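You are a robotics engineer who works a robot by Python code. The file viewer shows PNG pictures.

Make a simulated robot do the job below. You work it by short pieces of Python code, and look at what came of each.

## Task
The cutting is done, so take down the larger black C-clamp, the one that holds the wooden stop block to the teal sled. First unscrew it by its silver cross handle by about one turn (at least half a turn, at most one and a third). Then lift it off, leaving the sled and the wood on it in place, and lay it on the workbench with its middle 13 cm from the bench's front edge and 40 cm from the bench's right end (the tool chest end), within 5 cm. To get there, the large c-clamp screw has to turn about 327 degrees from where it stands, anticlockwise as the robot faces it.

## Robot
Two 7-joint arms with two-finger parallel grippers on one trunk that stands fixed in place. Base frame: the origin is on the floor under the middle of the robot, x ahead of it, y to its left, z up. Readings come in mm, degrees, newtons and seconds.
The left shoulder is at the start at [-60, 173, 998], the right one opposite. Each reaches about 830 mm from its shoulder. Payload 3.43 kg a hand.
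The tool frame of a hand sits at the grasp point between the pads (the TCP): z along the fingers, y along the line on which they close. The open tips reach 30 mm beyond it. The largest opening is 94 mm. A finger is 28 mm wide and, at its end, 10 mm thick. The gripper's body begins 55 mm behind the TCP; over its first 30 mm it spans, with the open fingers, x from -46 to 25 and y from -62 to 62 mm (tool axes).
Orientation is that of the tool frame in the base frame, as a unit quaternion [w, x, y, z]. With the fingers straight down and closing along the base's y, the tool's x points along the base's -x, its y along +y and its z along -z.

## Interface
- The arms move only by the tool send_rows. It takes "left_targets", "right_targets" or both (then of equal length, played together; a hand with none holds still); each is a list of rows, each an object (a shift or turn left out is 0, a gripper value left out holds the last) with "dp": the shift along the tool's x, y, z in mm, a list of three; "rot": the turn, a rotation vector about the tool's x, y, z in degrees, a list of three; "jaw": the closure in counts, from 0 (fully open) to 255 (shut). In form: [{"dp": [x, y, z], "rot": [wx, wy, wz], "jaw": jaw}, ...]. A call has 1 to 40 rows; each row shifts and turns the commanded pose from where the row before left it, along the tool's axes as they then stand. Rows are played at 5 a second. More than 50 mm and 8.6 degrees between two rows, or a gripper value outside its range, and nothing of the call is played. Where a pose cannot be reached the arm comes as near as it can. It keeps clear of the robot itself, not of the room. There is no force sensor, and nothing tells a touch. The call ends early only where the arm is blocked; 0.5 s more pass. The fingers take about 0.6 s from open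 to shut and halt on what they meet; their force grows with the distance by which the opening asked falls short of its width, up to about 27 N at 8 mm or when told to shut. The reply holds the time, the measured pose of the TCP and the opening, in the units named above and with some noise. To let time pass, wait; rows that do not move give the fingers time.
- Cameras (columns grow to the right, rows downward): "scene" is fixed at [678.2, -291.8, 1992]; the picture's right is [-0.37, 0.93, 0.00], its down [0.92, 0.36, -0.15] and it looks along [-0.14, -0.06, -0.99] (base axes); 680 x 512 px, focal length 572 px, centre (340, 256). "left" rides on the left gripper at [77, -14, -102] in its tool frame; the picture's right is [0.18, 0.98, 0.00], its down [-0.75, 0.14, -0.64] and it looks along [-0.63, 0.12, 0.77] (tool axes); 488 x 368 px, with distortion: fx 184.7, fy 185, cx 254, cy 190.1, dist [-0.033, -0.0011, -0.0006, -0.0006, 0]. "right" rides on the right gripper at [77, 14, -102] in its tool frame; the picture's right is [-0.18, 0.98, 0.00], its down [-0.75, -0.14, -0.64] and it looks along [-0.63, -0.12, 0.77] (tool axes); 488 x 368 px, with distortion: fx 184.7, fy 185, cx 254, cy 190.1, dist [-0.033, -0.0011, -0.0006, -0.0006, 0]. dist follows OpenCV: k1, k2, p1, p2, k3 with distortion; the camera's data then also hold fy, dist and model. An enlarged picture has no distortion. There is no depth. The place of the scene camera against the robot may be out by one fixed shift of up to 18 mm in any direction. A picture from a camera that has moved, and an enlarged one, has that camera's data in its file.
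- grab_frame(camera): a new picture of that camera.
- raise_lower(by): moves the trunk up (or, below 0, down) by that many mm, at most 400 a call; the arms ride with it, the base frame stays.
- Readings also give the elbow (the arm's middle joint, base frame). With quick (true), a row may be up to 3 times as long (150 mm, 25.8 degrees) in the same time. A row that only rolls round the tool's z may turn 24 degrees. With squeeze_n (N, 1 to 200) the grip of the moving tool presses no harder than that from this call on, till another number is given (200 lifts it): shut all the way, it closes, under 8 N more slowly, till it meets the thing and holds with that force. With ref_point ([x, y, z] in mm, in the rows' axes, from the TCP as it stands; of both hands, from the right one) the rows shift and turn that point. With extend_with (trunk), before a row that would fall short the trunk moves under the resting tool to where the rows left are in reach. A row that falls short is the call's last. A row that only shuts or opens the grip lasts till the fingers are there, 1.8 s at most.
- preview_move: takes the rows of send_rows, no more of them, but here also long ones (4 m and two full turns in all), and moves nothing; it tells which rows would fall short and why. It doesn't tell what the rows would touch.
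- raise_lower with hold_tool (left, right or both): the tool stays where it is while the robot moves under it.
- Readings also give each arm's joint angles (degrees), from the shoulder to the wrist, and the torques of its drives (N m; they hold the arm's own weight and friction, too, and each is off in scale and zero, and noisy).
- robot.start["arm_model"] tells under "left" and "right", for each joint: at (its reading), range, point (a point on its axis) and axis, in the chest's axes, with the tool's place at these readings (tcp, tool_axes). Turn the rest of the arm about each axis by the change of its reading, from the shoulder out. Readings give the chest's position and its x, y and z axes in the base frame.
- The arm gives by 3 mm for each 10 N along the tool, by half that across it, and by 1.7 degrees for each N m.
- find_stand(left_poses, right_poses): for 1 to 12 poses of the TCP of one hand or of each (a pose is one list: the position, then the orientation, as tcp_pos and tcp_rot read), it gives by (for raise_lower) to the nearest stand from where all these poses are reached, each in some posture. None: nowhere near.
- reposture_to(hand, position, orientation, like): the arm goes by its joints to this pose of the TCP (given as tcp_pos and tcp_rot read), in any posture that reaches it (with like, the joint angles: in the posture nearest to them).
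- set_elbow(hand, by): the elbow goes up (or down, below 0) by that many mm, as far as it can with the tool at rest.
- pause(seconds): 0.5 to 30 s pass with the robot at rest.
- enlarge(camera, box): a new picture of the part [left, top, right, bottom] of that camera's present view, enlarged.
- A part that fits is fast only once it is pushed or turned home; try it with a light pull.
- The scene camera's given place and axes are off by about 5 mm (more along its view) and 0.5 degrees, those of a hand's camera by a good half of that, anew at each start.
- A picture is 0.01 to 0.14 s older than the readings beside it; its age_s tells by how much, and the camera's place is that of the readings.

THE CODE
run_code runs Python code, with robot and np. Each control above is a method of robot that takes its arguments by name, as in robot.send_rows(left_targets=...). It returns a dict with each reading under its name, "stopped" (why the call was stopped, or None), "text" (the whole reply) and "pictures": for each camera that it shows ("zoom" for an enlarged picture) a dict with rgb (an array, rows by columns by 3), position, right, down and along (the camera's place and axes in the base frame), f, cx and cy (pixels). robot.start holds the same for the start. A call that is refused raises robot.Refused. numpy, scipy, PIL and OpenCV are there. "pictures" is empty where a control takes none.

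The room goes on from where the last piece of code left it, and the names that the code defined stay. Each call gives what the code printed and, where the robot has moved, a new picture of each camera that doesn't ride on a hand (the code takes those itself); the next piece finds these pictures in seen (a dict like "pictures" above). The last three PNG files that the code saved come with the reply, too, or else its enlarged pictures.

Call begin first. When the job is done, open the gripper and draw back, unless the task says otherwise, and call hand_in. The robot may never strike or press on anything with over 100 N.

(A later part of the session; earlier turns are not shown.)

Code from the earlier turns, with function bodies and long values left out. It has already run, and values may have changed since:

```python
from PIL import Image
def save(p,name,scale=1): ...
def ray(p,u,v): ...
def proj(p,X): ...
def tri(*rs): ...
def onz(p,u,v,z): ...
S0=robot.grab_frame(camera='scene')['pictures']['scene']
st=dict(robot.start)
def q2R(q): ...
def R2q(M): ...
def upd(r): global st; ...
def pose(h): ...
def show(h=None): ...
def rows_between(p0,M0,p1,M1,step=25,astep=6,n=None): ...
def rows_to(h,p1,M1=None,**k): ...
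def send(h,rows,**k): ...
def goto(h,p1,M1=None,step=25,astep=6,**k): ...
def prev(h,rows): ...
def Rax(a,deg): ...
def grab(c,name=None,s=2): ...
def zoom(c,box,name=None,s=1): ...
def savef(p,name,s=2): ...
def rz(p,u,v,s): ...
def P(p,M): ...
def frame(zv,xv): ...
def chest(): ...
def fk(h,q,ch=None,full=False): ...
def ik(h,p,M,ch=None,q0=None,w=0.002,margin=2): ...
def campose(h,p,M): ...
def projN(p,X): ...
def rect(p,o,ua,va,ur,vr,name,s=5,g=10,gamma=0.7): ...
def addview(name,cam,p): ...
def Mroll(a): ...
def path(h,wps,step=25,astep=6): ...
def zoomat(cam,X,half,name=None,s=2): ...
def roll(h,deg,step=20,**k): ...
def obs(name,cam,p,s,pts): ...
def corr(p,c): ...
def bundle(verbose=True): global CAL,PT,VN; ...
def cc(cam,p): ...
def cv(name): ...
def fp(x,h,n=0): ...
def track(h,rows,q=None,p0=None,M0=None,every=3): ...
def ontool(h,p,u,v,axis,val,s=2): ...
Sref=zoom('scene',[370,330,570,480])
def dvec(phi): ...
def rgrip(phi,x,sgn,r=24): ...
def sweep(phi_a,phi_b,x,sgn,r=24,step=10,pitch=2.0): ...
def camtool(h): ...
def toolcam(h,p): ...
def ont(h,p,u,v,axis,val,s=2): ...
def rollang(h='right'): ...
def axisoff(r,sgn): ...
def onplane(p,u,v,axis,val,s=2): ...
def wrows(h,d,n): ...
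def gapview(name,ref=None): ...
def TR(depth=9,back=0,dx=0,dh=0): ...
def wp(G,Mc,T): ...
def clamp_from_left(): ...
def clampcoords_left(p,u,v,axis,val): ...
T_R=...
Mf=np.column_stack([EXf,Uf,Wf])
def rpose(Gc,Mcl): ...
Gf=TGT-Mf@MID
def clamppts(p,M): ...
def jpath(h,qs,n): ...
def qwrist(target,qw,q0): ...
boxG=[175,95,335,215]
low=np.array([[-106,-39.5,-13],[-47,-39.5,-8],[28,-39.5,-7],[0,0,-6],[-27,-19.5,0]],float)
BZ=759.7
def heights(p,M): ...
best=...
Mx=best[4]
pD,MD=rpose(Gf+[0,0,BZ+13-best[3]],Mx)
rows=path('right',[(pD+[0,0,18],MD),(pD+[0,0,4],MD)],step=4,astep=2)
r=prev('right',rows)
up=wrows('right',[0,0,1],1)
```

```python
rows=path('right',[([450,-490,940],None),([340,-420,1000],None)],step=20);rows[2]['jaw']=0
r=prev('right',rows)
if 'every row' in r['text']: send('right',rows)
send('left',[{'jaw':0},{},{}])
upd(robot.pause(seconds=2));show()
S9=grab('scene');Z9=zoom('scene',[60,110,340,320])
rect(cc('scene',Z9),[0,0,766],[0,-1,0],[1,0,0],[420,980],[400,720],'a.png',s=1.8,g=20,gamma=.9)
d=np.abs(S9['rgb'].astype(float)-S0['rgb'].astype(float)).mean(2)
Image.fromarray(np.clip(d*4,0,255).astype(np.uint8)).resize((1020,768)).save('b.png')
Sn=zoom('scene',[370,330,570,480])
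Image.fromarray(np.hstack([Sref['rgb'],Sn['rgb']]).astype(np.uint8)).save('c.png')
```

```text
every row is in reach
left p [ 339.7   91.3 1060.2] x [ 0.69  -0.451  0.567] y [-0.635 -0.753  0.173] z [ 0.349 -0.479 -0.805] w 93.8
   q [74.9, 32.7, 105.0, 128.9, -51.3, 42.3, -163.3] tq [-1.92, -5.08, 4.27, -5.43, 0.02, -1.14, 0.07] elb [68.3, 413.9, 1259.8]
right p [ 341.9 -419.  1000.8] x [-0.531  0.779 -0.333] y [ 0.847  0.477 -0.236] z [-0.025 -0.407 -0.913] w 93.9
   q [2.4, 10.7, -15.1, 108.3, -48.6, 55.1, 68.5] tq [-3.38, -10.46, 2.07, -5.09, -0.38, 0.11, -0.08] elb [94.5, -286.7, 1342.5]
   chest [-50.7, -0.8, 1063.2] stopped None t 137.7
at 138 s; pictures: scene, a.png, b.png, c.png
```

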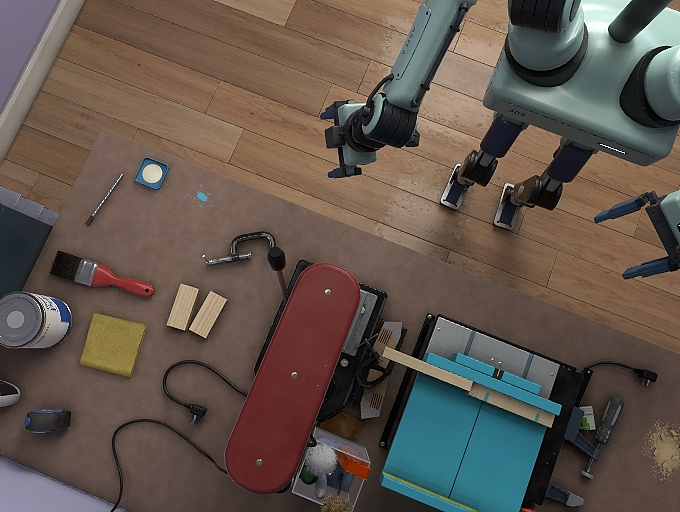

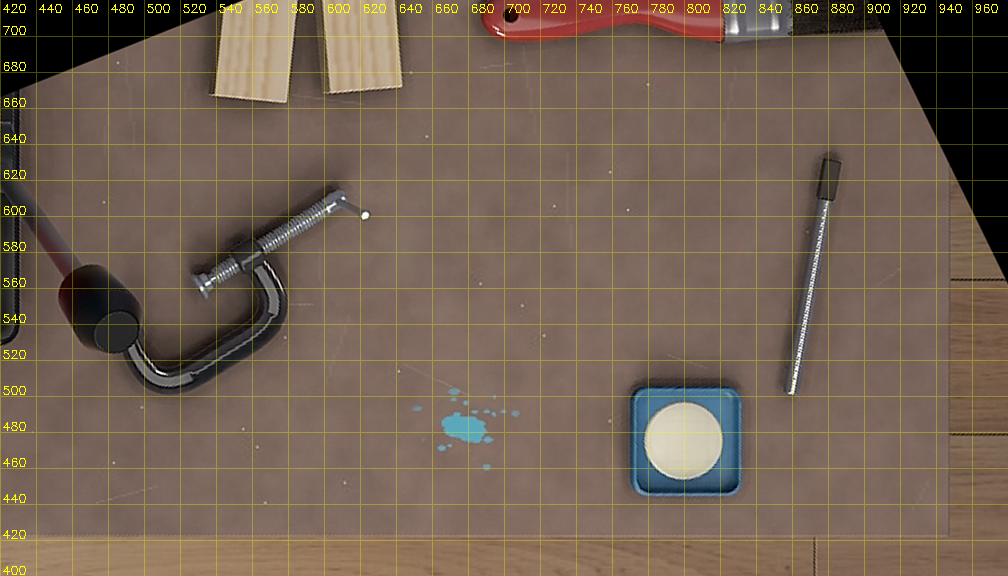

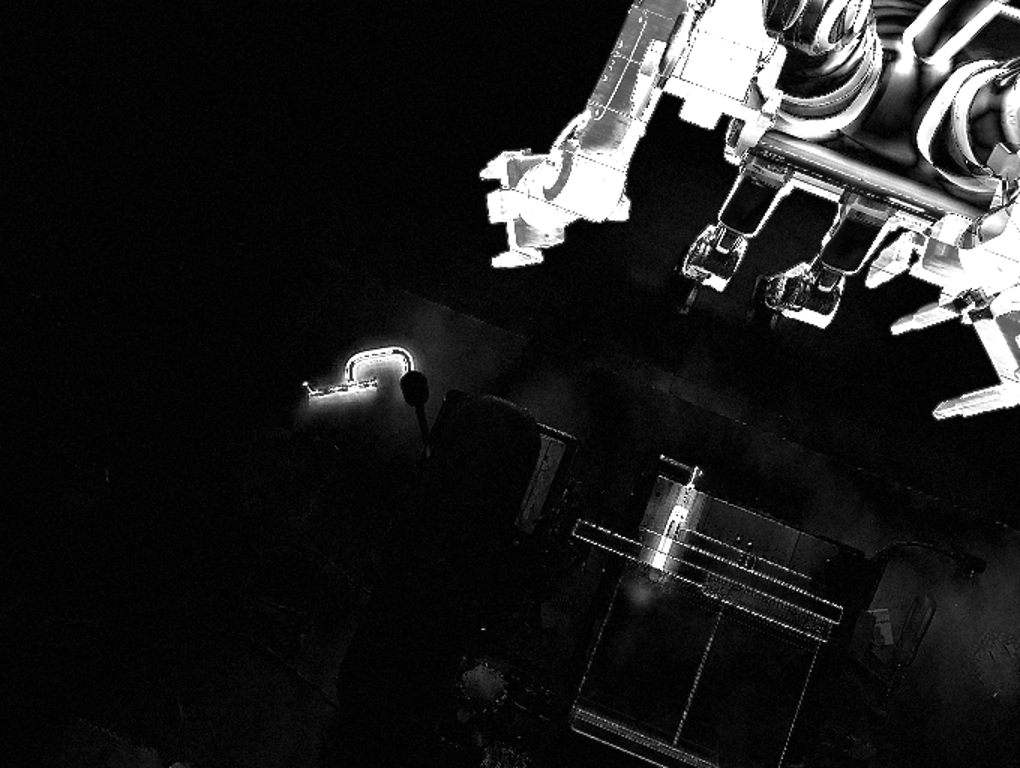

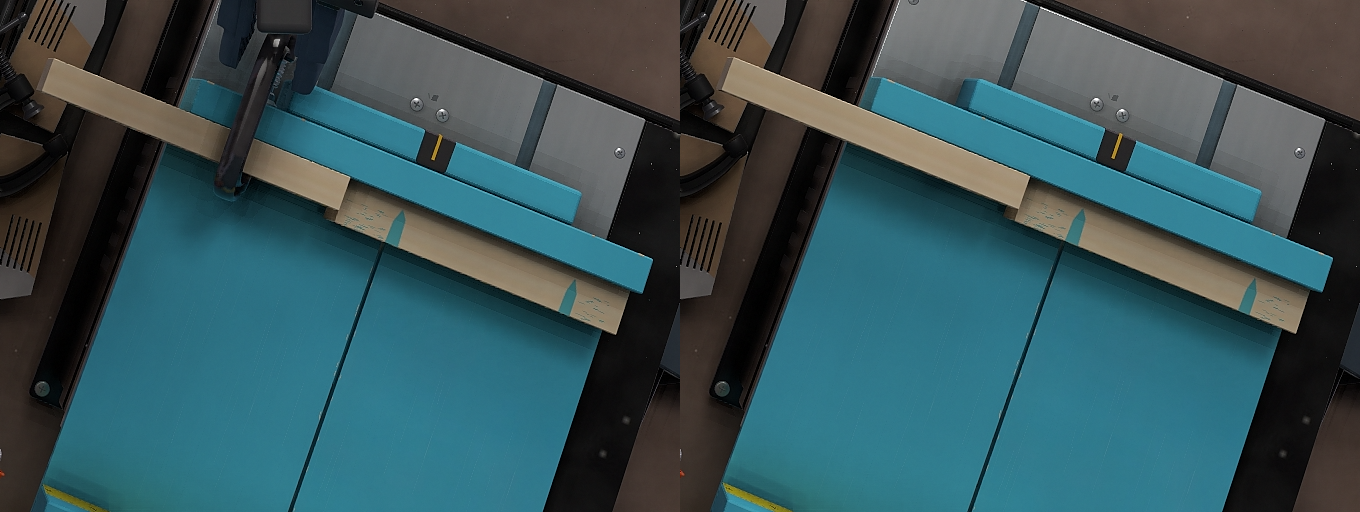

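Request:
hand_in()

```text
Handed in.
```

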